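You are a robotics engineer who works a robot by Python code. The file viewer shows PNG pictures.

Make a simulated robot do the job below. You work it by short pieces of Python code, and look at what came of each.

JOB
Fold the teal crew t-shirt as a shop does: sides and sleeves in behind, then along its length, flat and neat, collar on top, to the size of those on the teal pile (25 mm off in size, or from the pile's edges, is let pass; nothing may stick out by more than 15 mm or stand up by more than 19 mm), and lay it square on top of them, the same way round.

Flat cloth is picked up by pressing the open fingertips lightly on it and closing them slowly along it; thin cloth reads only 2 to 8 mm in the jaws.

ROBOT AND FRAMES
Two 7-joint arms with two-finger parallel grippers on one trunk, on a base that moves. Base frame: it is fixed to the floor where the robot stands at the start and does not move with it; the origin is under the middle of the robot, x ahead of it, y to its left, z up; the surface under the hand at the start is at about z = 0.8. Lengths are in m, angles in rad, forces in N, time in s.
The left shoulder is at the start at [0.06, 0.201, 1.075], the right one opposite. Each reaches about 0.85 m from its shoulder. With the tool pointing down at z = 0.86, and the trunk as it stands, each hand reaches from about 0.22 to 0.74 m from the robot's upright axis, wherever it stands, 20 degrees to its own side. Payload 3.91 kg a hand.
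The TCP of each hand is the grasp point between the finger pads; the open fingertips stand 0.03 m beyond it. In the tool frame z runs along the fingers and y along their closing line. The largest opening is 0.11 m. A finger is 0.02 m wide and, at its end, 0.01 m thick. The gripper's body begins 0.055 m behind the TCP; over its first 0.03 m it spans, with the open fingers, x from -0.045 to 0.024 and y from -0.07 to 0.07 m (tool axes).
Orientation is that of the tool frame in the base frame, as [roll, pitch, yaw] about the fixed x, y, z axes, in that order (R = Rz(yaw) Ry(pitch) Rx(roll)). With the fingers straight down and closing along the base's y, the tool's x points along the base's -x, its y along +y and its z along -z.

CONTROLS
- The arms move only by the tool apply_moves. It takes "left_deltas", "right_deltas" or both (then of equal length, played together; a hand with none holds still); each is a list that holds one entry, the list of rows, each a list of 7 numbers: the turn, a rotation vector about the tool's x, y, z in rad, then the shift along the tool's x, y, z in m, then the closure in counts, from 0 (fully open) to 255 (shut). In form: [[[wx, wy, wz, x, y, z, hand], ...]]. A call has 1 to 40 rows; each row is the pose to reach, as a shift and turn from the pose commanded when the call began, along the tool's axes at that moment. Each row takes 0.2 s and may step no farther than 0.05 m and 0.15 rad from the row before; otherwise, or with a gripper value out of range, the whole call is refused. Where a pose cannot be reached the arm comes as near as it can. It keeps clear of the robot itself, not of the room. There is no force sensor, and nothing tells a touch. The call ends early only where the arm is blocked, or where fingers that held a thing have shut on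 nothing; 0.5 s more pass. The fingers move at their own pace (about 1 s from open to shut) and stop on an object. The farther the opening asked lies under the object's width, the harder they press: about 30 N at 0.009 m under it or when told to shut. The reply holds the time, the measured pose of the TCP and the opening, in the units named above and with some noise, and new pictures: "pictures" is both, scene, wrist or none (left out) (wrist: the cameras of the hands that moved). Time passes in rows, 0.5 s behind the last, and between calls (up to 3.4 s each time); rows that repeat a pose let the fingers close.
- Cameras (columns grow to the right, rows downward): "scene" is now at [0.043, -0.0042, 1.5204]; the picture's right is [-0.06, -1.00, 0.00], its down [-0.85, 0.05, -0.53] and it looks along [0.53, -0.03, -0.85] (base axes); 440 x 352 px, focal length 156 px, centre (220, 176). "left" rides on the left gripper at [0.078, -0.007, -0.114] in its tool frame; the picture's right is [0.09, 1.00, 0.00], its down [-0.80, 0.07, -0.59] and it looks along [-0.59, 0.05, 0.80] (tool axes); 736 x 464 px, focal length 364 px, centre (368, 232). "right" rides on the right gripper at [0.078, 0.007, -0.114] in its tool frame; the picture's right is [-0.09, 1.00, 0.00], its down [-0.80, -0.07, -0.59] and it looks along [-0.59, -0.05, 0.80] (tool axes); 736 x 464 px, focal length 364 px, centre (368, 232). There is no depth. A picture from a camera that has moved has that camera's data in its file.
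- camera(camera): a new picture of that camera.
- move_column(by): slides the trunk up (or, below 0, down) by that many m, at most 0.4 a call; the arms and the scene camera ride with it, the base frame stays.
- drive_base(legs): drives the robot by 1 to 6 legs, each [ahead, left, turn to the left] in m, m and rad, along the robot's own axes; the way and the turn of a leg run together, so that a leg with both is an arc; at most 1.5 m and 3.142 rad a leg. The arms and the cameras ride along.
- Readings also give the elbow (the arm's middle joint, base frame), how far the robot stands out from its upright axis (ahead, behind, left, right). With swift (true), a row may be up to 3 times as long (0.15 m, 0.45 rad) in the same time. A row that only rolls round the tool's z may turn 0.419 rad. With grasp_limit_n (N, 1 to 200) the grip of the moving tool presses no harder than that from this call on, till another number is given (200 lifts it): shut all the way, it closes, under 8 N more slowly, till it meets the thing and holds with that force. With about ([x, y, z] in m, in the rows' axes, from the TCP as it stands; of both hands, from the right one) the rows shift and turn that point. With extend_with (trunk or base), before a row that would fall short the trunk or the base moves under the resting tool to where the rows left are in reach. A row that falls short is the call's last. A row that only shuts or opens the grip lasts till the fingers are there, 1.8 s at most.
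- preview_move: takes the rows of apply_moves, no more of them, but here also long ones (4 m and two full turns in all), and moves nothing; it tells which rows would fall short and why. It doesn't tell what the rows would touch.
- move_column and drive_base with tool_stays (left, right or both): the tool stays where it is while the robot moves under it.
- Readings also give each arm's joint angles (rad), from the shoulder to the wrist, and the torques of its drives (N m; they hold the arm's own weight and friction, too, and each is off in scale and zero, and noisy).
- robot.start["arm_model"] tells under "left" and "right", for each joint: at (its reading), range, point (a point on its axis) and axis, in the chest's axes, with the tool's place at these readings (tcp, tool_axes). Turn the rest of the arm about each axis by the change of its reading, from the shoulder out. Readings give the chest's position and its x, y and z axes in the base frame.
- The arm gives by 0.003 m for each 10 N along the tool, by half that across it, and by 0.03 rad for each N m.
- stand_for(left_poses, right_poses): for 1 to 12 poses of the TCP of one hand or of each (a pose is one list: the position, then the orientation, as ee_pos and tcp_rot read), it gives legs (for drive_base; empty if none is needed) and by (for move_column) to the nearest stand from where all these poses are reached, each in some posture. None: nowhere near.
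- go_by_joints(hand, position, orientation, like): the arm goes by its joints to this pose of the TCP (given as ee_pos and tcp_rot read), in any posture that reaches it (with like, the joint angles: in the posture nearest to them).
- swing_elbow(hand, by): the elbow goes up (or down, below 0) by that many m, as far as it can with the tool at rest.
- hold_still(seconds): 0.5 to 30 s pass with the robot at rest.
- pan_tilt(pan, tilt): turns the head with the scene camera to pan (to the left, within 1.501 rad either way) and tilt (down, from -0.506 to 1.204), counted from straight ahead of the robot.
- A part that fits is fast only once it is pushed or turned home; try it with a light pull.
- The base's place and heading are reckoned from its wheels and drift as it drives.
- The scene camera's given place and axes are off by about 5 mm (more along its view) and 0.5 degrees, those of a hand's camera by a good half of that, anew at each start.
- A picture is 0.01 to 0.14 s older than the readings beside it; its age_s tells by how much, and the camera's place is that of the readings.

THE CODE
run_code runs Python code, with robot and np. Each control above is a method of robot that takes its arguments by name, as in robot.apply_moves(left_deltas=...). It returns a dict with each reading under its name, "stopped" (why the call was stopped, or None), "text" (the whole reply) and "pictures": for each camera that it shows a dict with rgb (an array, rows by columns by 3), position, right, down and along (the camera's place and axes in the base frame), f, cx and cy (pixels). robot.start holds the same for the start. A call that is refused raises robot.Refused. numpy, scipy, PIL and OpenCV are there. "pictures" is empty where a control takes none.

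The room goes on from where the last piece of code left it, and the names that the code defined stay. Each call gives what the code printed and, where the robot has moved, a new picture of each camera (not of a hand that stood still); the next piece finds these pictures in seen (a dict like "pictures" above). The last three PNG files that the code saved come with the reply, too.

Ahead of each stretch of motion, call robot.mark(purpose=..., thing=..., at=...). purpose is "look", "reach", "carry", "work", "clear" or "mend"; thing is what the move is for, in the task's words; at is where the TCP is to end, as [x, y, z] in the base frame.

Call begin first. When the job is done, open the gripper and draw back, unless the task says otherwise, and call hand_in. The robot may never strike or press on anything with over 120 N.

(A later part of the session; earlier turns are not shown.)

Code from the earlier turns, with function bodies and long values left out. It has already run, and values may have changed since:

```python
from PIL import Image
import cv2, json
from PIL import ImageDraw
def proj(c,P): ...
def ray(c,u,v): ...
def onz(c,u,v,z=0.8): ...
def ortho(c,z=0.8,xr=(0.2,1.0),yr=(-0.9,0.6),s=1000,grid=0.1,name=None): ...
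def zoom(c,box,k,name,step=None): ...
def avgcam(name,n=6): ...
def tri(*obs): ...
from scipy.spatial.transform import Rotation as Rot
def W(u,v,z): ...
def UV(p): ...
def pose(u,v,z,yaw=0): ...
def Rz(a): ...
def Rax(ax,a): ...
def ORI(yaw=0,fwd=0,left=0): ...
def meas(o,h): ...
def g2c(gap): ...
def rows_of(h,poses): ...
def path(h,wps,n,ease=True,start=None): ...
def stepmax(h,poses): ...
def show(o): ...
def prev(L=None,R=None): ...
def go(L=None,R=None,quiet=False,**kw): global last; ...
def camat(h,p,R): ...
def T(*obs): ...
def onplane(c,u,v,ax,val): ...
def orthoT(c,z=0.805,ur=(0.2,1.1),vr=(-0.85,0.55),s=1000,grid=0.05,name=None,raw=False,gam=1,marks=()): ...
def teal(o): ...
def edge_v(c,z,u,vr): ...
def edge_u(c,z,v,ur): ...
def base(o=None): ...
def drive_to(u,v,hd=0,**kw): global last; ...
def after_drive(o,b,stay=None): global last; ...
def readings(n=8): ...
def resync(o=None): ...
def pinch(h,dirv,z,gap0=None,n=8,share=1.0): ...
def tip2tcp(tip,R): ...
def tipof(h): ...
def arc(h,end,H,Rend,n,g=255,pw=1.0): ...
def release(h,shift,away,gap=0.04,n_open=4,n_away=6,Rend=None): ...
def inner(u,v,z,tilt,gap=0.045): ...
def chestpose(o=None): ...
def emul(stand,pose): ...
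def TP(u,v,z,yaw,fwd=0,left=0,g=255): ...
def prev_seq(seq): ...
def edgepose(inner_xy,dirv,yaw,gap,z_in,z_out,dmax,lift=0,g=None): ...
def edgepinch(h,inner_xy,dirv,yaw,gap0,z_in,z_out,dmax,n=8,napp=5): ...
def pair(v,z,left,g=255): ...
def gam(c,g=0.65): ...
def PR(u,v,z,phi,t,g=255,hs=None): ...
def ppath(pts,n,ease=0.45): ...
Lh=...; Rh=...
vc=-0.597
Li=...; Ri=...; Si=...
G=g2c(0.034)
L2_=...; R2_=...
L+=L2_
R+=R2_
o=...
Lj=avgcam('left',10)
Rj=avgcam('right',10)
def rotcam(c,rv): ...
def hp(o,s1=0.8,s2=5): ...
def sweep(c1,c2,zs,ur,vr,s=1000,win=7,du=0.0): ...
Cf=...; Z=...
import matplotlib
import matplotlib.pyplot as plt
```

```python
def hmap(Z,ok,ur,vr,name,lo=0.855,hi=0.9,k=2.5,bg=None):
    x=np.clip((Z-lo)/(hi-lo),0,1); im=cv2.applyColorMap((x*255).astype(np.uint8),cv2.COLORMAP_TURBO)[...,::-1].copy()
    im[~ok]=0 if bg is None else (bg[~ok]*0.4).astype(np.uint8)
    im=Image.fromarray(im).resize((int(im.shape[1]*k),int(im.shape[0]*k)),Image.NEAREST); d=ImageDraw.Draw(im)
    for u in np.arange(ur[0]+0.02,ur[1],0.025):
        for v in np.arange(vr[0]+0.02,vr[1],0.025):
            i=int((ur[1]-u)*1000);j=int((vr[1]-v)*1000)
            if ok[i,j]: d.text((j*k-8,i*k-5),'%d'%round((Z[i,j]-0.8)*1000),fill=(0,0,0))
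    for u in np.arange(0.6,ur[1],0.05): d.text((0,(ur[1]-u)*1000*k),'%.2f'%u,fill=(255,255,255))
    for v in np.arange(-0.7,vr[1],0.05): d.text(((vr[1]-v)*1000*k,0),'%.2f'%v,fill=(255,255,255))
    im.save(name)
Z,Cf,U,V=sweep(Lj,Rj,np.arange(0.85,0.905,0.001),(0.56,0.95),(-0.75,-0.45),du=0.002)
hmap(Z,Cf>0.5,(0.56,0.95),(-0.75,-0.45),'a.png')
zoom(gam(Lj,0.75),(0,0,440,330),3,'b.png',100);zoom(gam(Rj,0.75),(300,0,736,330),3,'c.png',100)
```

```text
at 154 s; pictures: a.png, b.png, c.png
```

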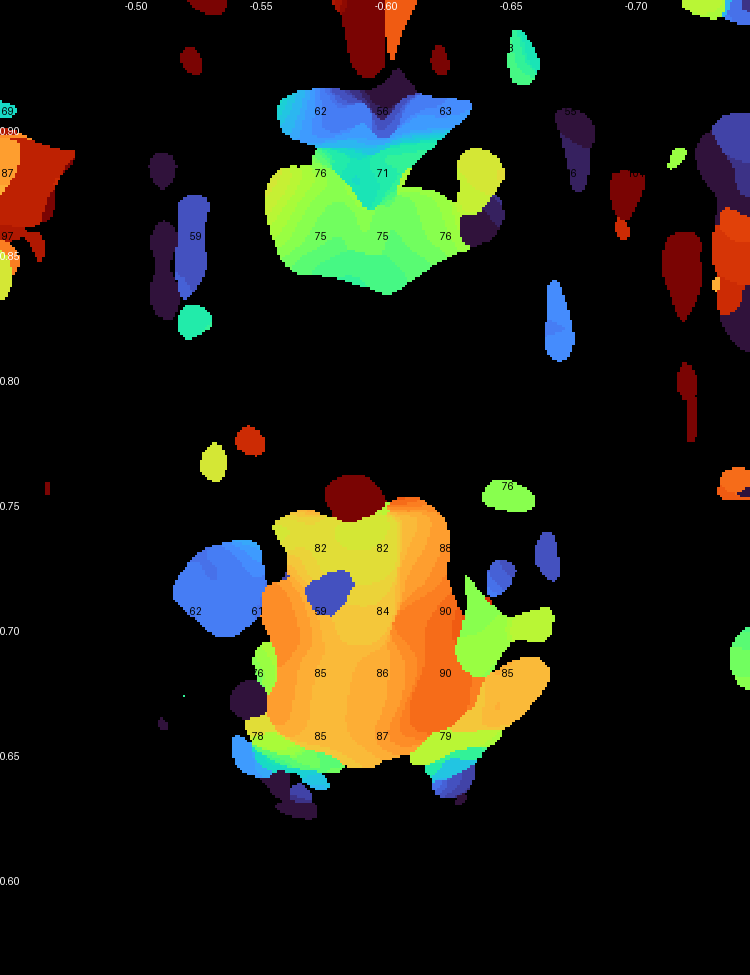

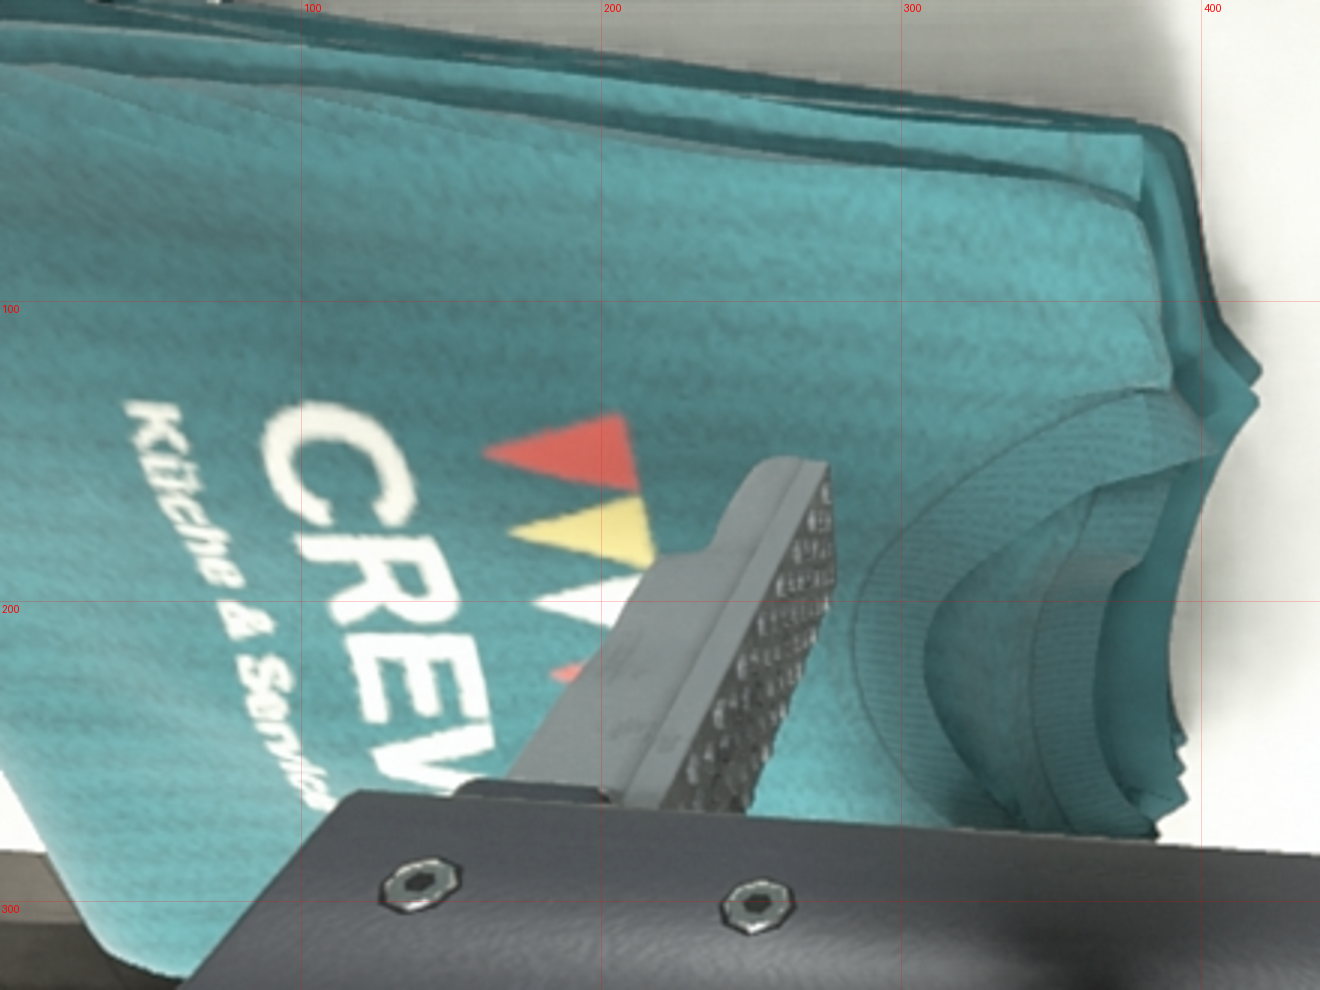

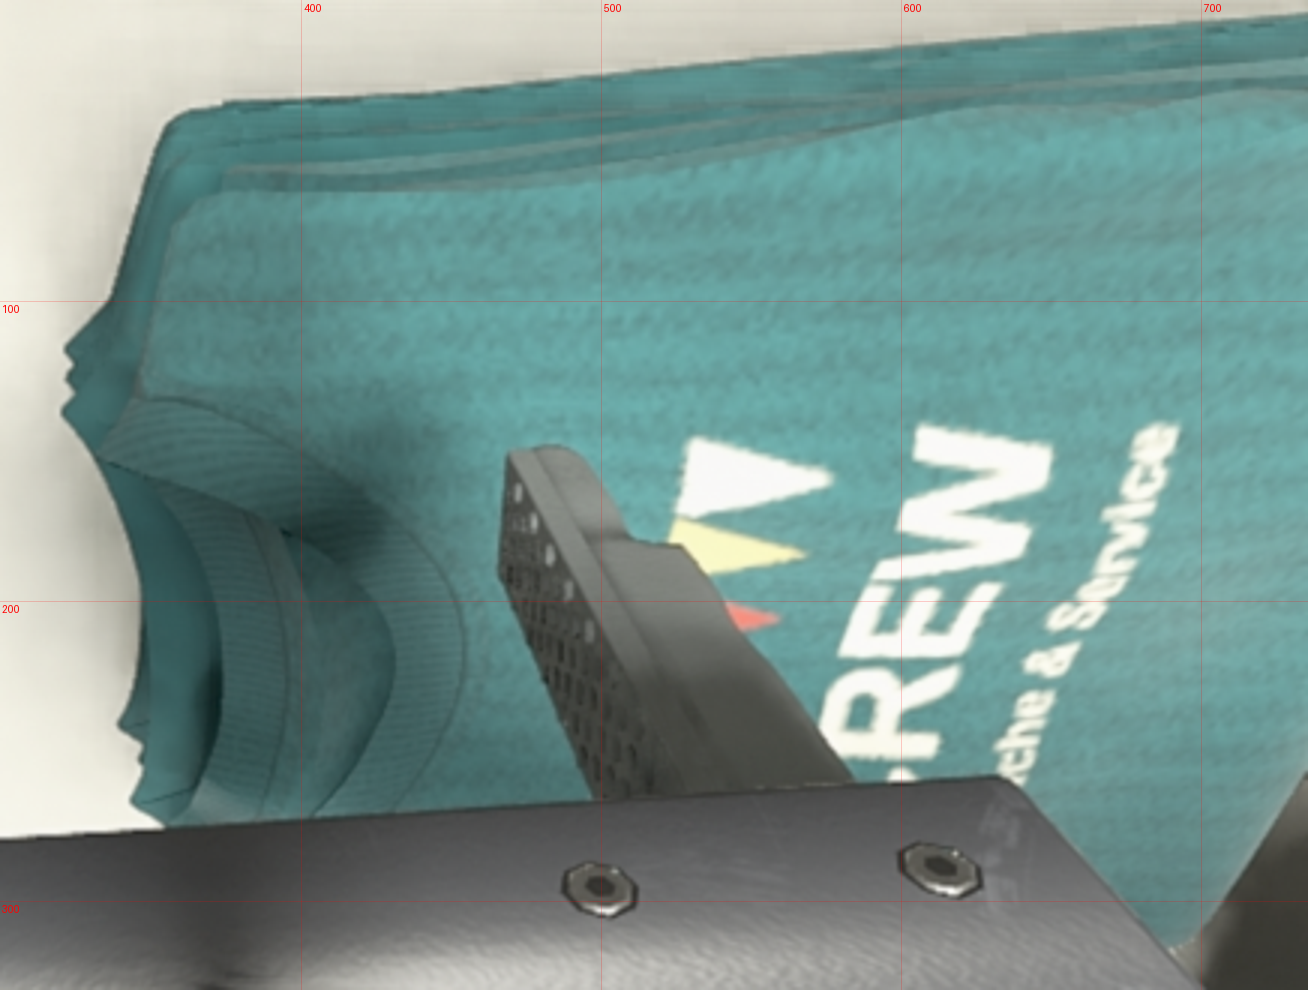

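```python
L,R=ppath([(0.90,vc,0.99,0,0,g2c(0.08)),(0.745,vc,1.09,0,0,0)],10)
o=prev(L,R)
if 'every row' in o['text']:
    robot.mark(purpose='clear',thing='folded t-shirt on the teal pile',at=[float(x) for x in L[-1][0]])
    o=go(L,R)
    Lk=avgcam('left',14);Rk=avgcam('right',14);Sk=avgcam('scene',3)
    best=None
    for du in (0.002,0.003,0.004):
        Z,Cf,U,V=sweep(Lk,Rk,np.arange(0.85,0.905,0.001),(0.56,0.95),(-0.75,-0.45),du=du,win=8)
        print(du,(Cf>0.5).mean())
        if best is None or (Cf>0.5).mean()>best[0]: best=((Cf>0.5).mean(),Z,Cf)
    _,Z,Cf=best
    hmap(Z,Cf>0.35,(0.56,0.95),(-0.75,-0.45),'a.png')
    orthoT(gam(Lk,0.8),0.875,(0.54,0.98),(-0.8,-0.4),2400,grid=0.02,name='b.png');orthoT(gam(Rk,0.8),0.875,(0.54,0.98),(-0.8,-0.4),2400,grid=0.02,name='c.png')
```

```text
L step (np.float64(0.023), 0.0)
R step (np.float64(0.023), 0.0)
every row is in reach
left uvz [ 0.7451 -0.4911  1.1197] err [-0.     -0.0011 -0.0003] 0.003 gap 0.1079 q [-0.368, 0.651, 0.4, 1.564, -0.529, 1.258, -0.51] tq [-4.7, -12.62, 3.73, -5.61, -0.06, -0.2, 0.0] elb [ 0.6  -0.23  1.42]
right uvz [ 0.7459 -0.7055  1.1191] err [ 0.0006 -0.0016 -0.0009] 0.002 gap 0.1082 q [-0.719, 0.428, -0.834, 1.71, -0.038, 1.108, -1.719] tq [-3.65, -7.21, 0.26, -5.14, -0.02, 0.12, -0.04] elb [ 0.47 -0.66  1.46]
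t 156.9 stopped None chest [ 0.327 -0.429  1.143] travel [-0.588, 0.002] [0.2527, -0.4746, -0.259]
0.002 0.6674017094017094
0.003 0.6585470085470085
0.004 0.5931880341880342
at 157 s; pictures: scene, right, left, a.png, b.png, c.png
```

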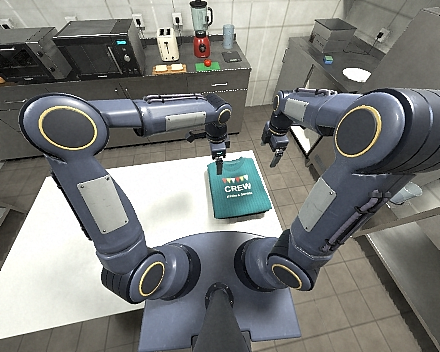

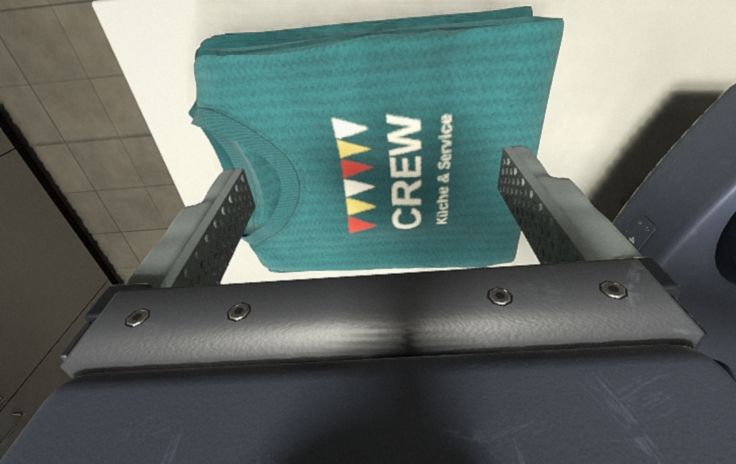

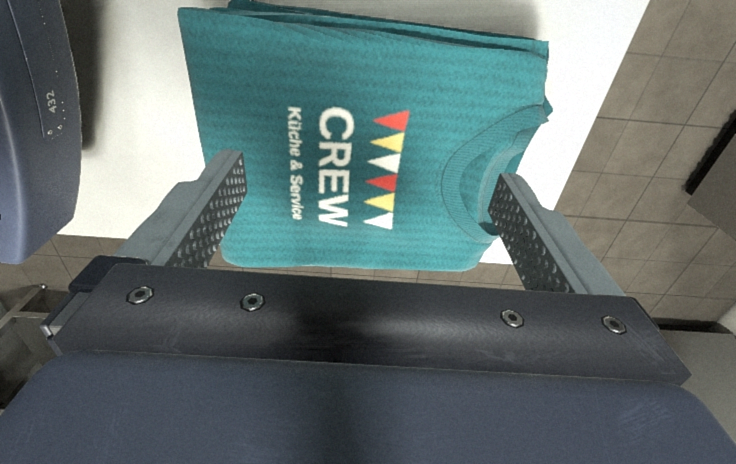

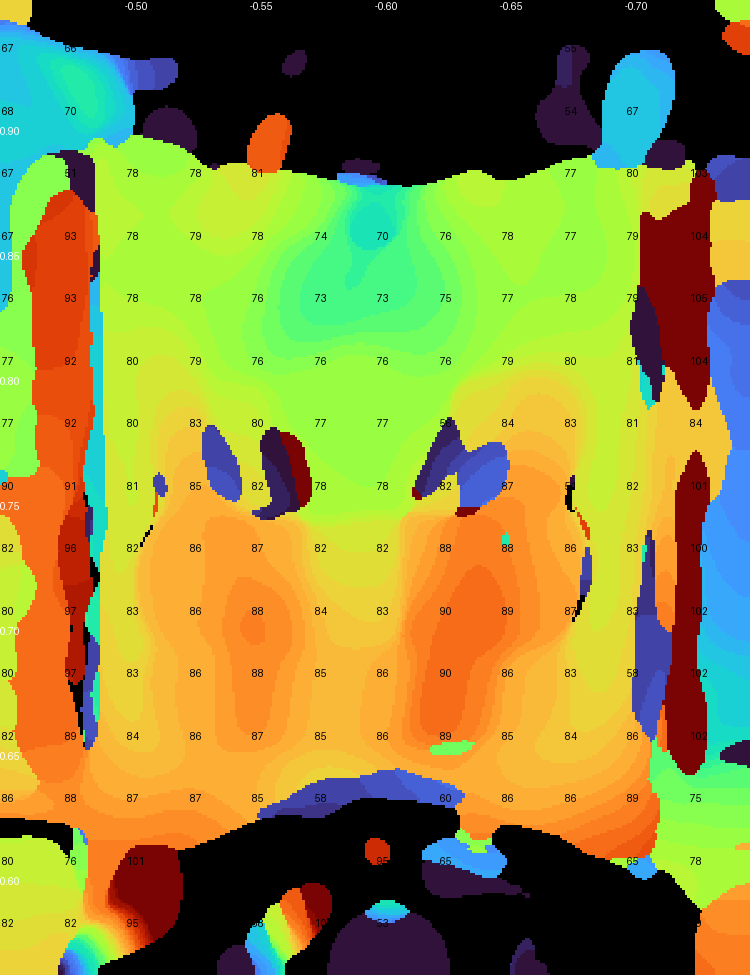

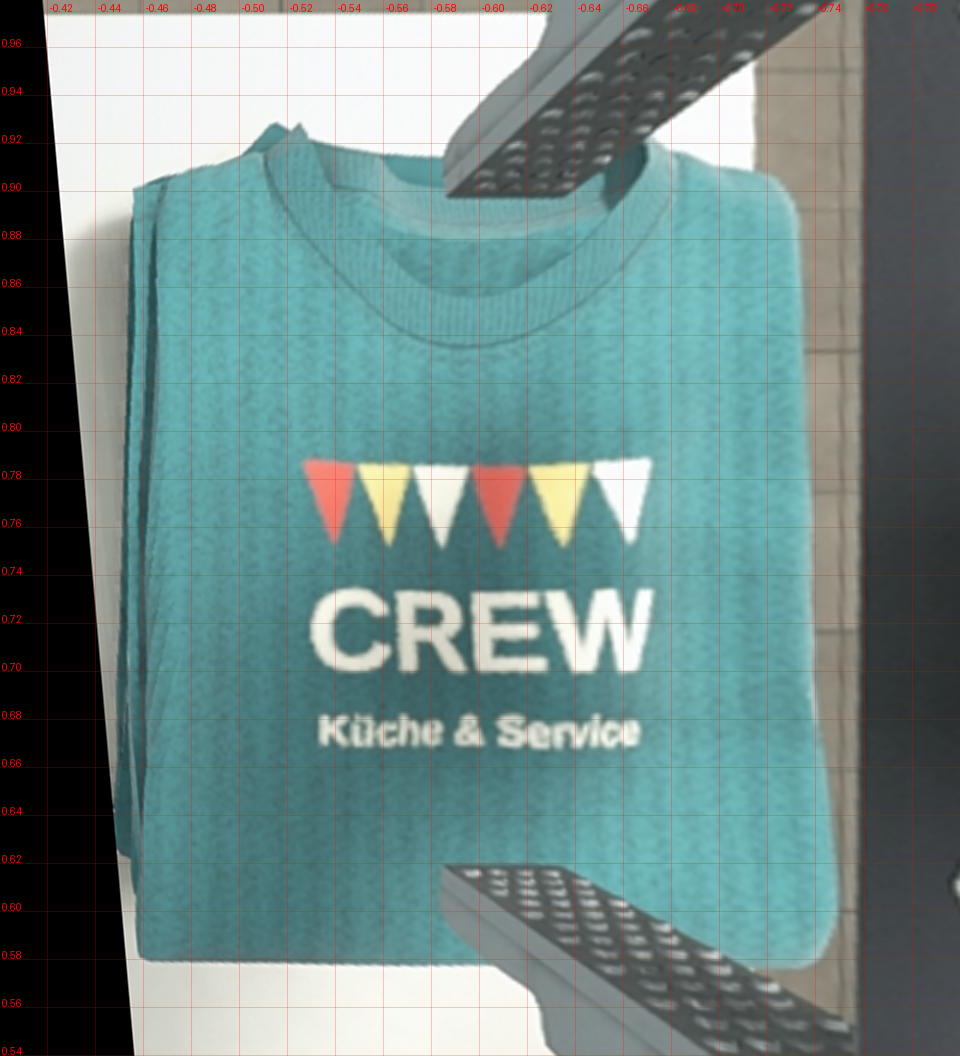

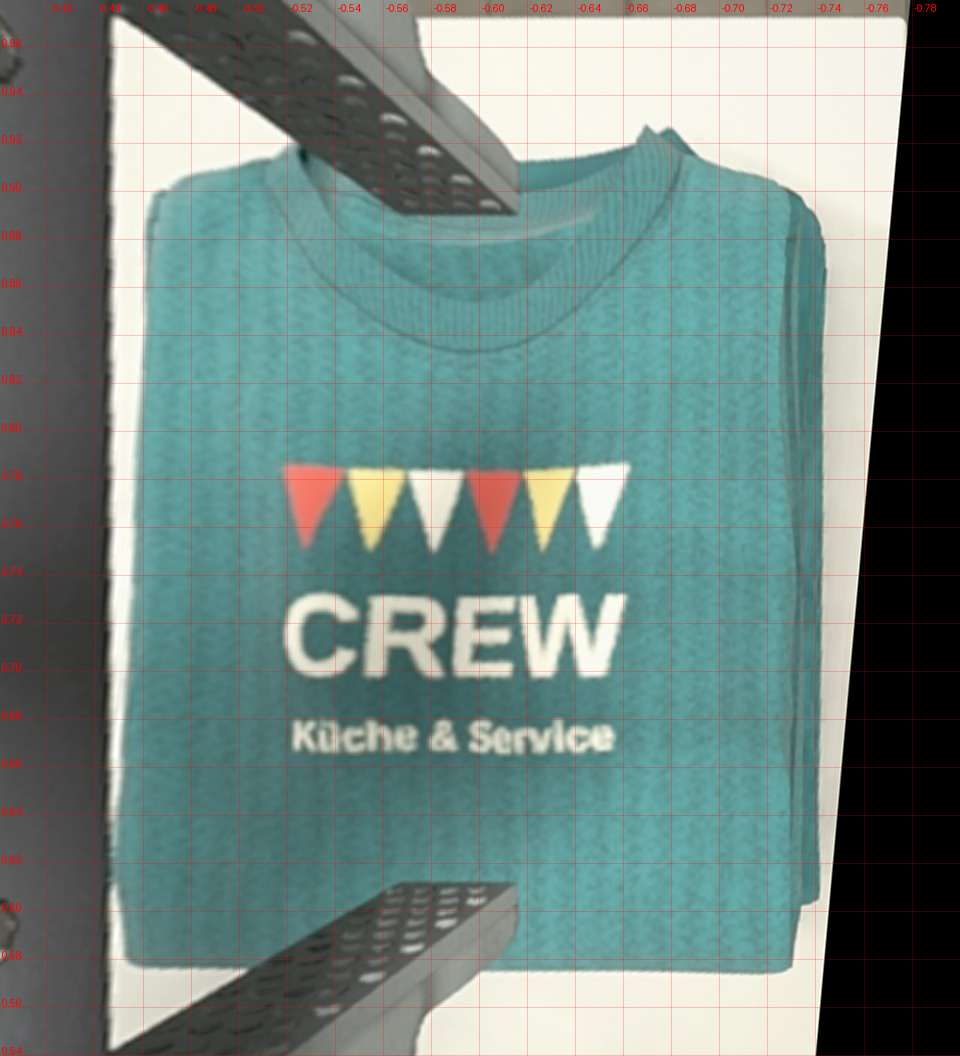

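```python
def cloth_mask(c):
    o=c['rgb'].astype(float); t=teal(o)>0.25
    t=cv2.morphologyEx(t.astype(np.uint8),cv2.MORPH_CLOSE,np.ones((3,3)))
    return cv2.erode(t,np.ones((7,7)))
def sweep2(cams,pairs,zs,ur,vr,dus,win=6):
    ms=[dict(c,rgb=np.repeat((cloth_mask(c)*255)[...,None],3,-1).astype(np.uint8)) for c in cams]; sc=[];ws=[]
    Gs=lambda x:cv2.GaussianBlur(x.astype(np.float32),(0,0),win)
    for z in zs:
        A=[];M=[]
        for c,m,du in zip(cams,ms,dus):
            o,U,V=orthoT(c,z,(ur[0]+du,ur[1]+du),vr,1000,raw=True); mm=(orthoT(m,z,(ur[0]+du,ur[1]+du),vr,1000,raw=True)[0][...,0]>128).astype(np.float32)
            g=np.log(o.astype(np.float32).mean(-1)+10); nb=lambda s_:cv2.GaussianBlur(g*mm,(0,0),s_)/(cv2.GaussianBlur(mm,(0,0),s_)+1e-4)
            h=nb(0.8)-nb(3.5); h=np.clip(h,-0.04,0.04); A.append(h*mm);M.append(mm)
        num=0;den=0
        for i,j in pairs:
            m=M[i]*M[j]; w=Gs(m); num=num+w*Gs(A[i]*A[j])/np.sqrt(Gs(A[i]**2*m)*Gs(A[j]**2*m)+1e-12); den=den+w
        sc.append(num/(den+0.15))
    sc=np.array(sc); return np.array(zs)[sc.argmax(0)],sc.max(0)
Z,Cf=sweep2([Lk,Rk,Lj,Rj],[(0,1),(2,3),(0,3),(1,2)],np.arange(0.86,0.905,0.001),(0.56,0.95),(-0.75,-0.45),[0.001,-0.001,0.001,-0.001])
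ok=Cf>0.42
hmap(Z,ok,(0.56,0.95),(-0.75,-0.45),'a.png')
print(ok.mean(),np.percentile(Z[ok],[2,25,50,75,98,99.5]))
zoom(gam(Rk,0.8),(440,0,600,120),8,'b.png',20);zoom(gam(Lk,0.8),(160,0,320,120),8,'c.png',20)
```

```text
0.6646239316239316 [0.863 0.878 0.882 0.886 0.892 0.9  ]
at 157 s; pictures: a.png, b.png, c.png
```

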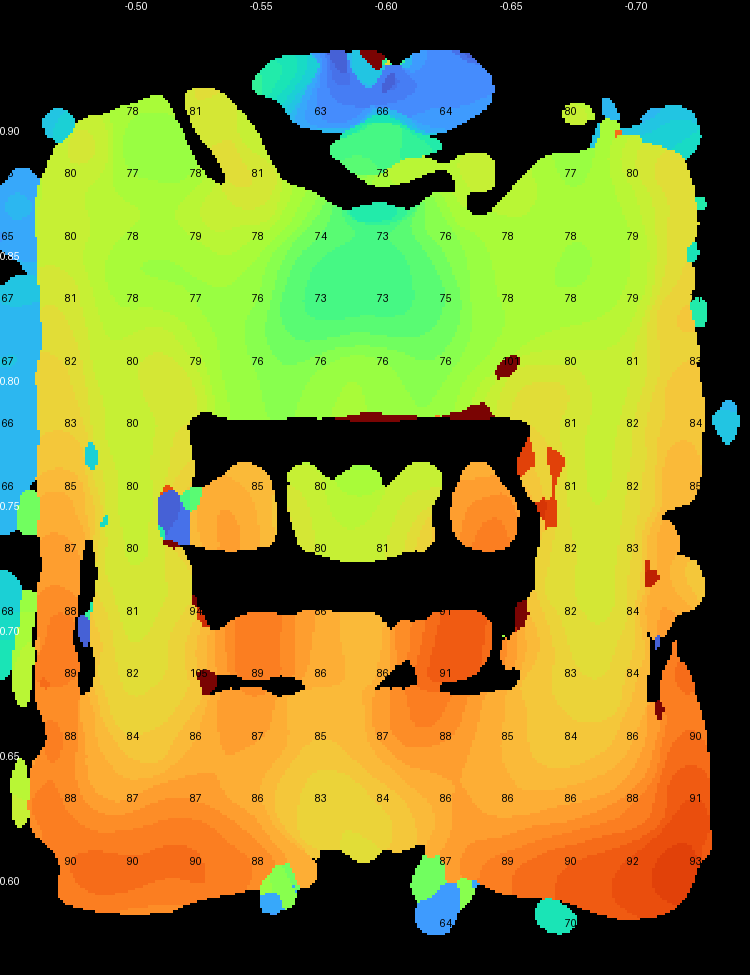

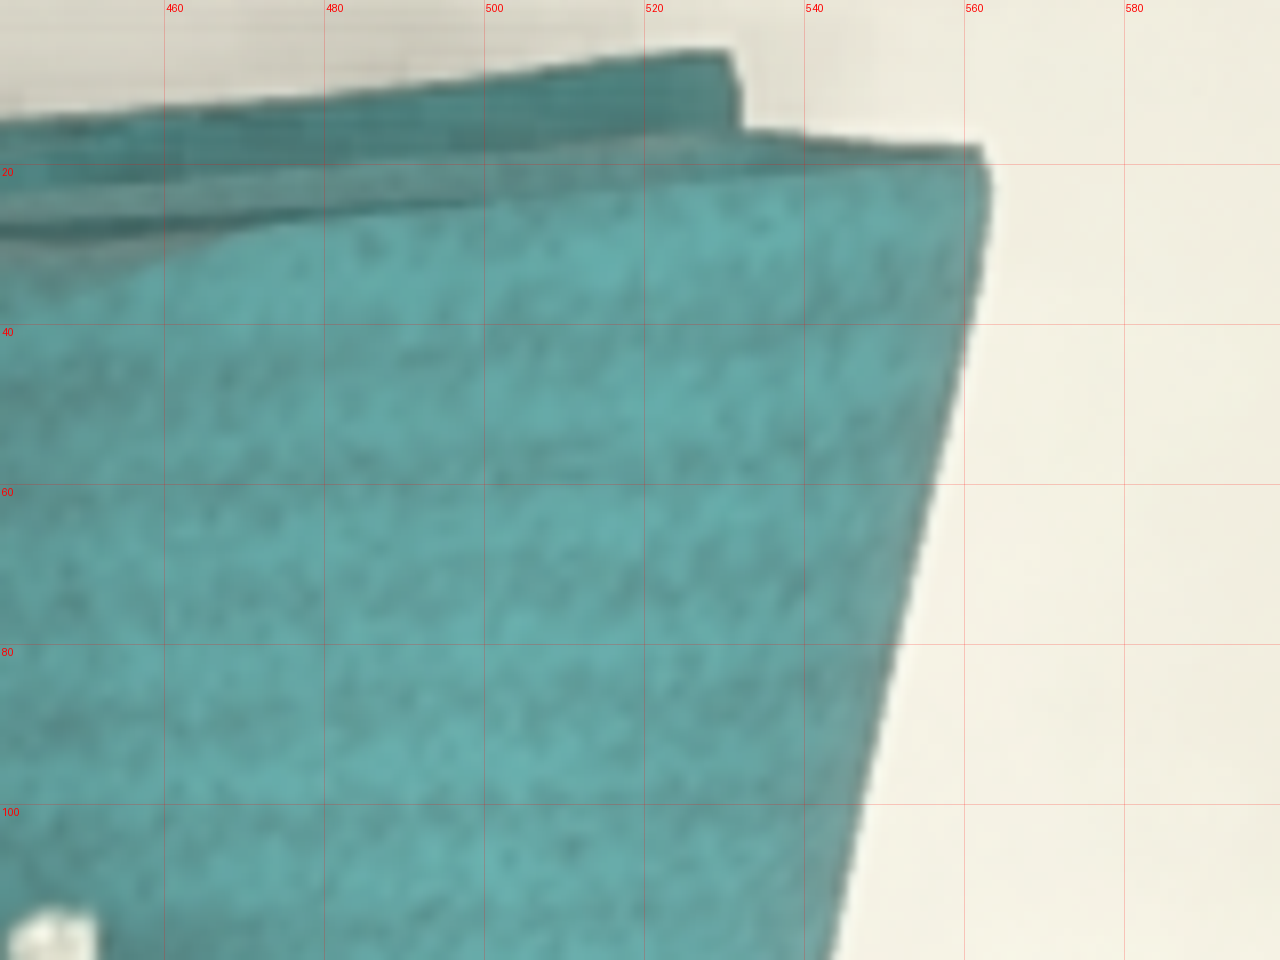

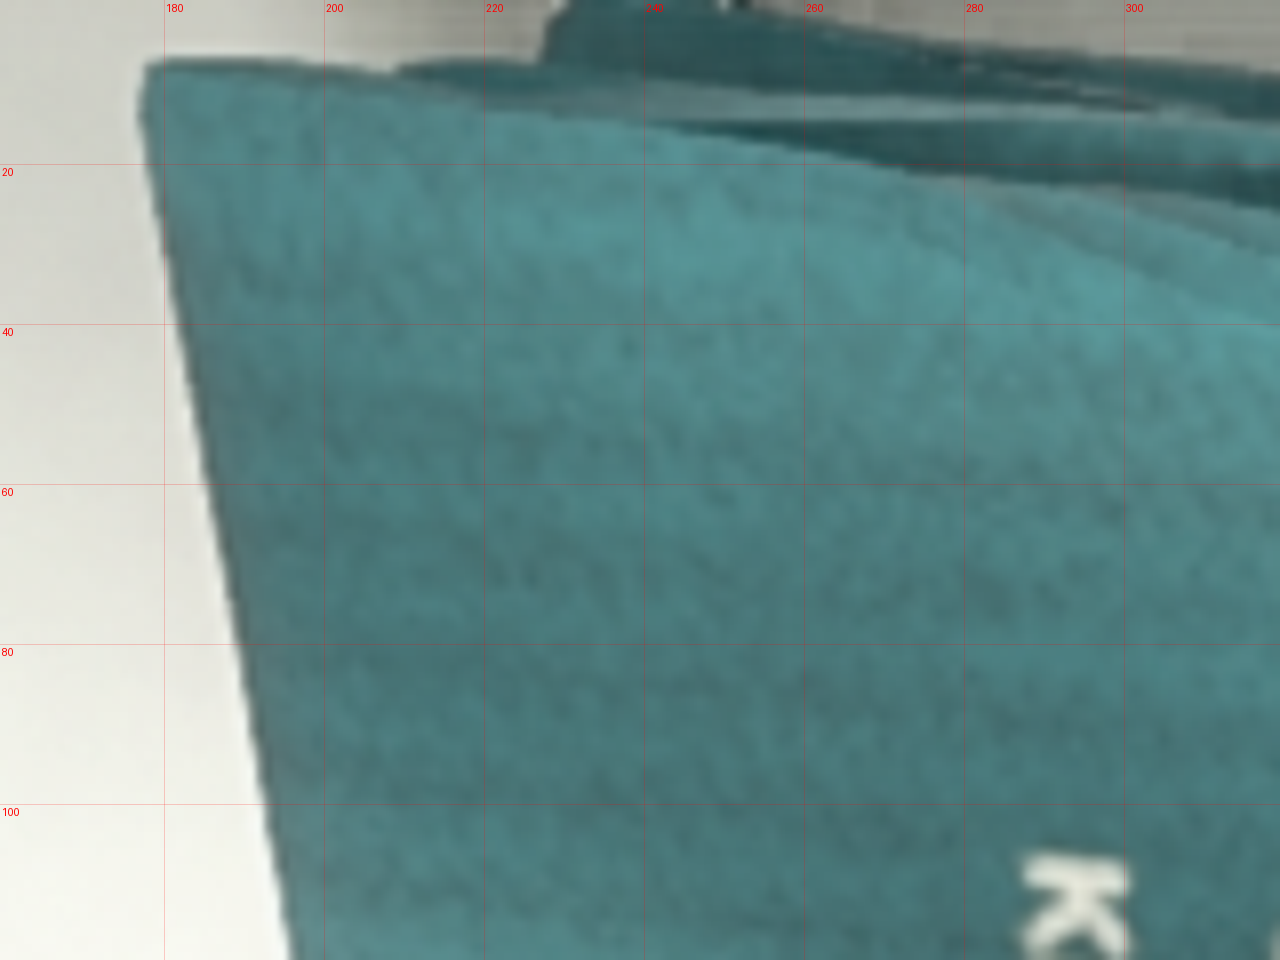

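Request:
hand_in()

```text
Handed in.
```

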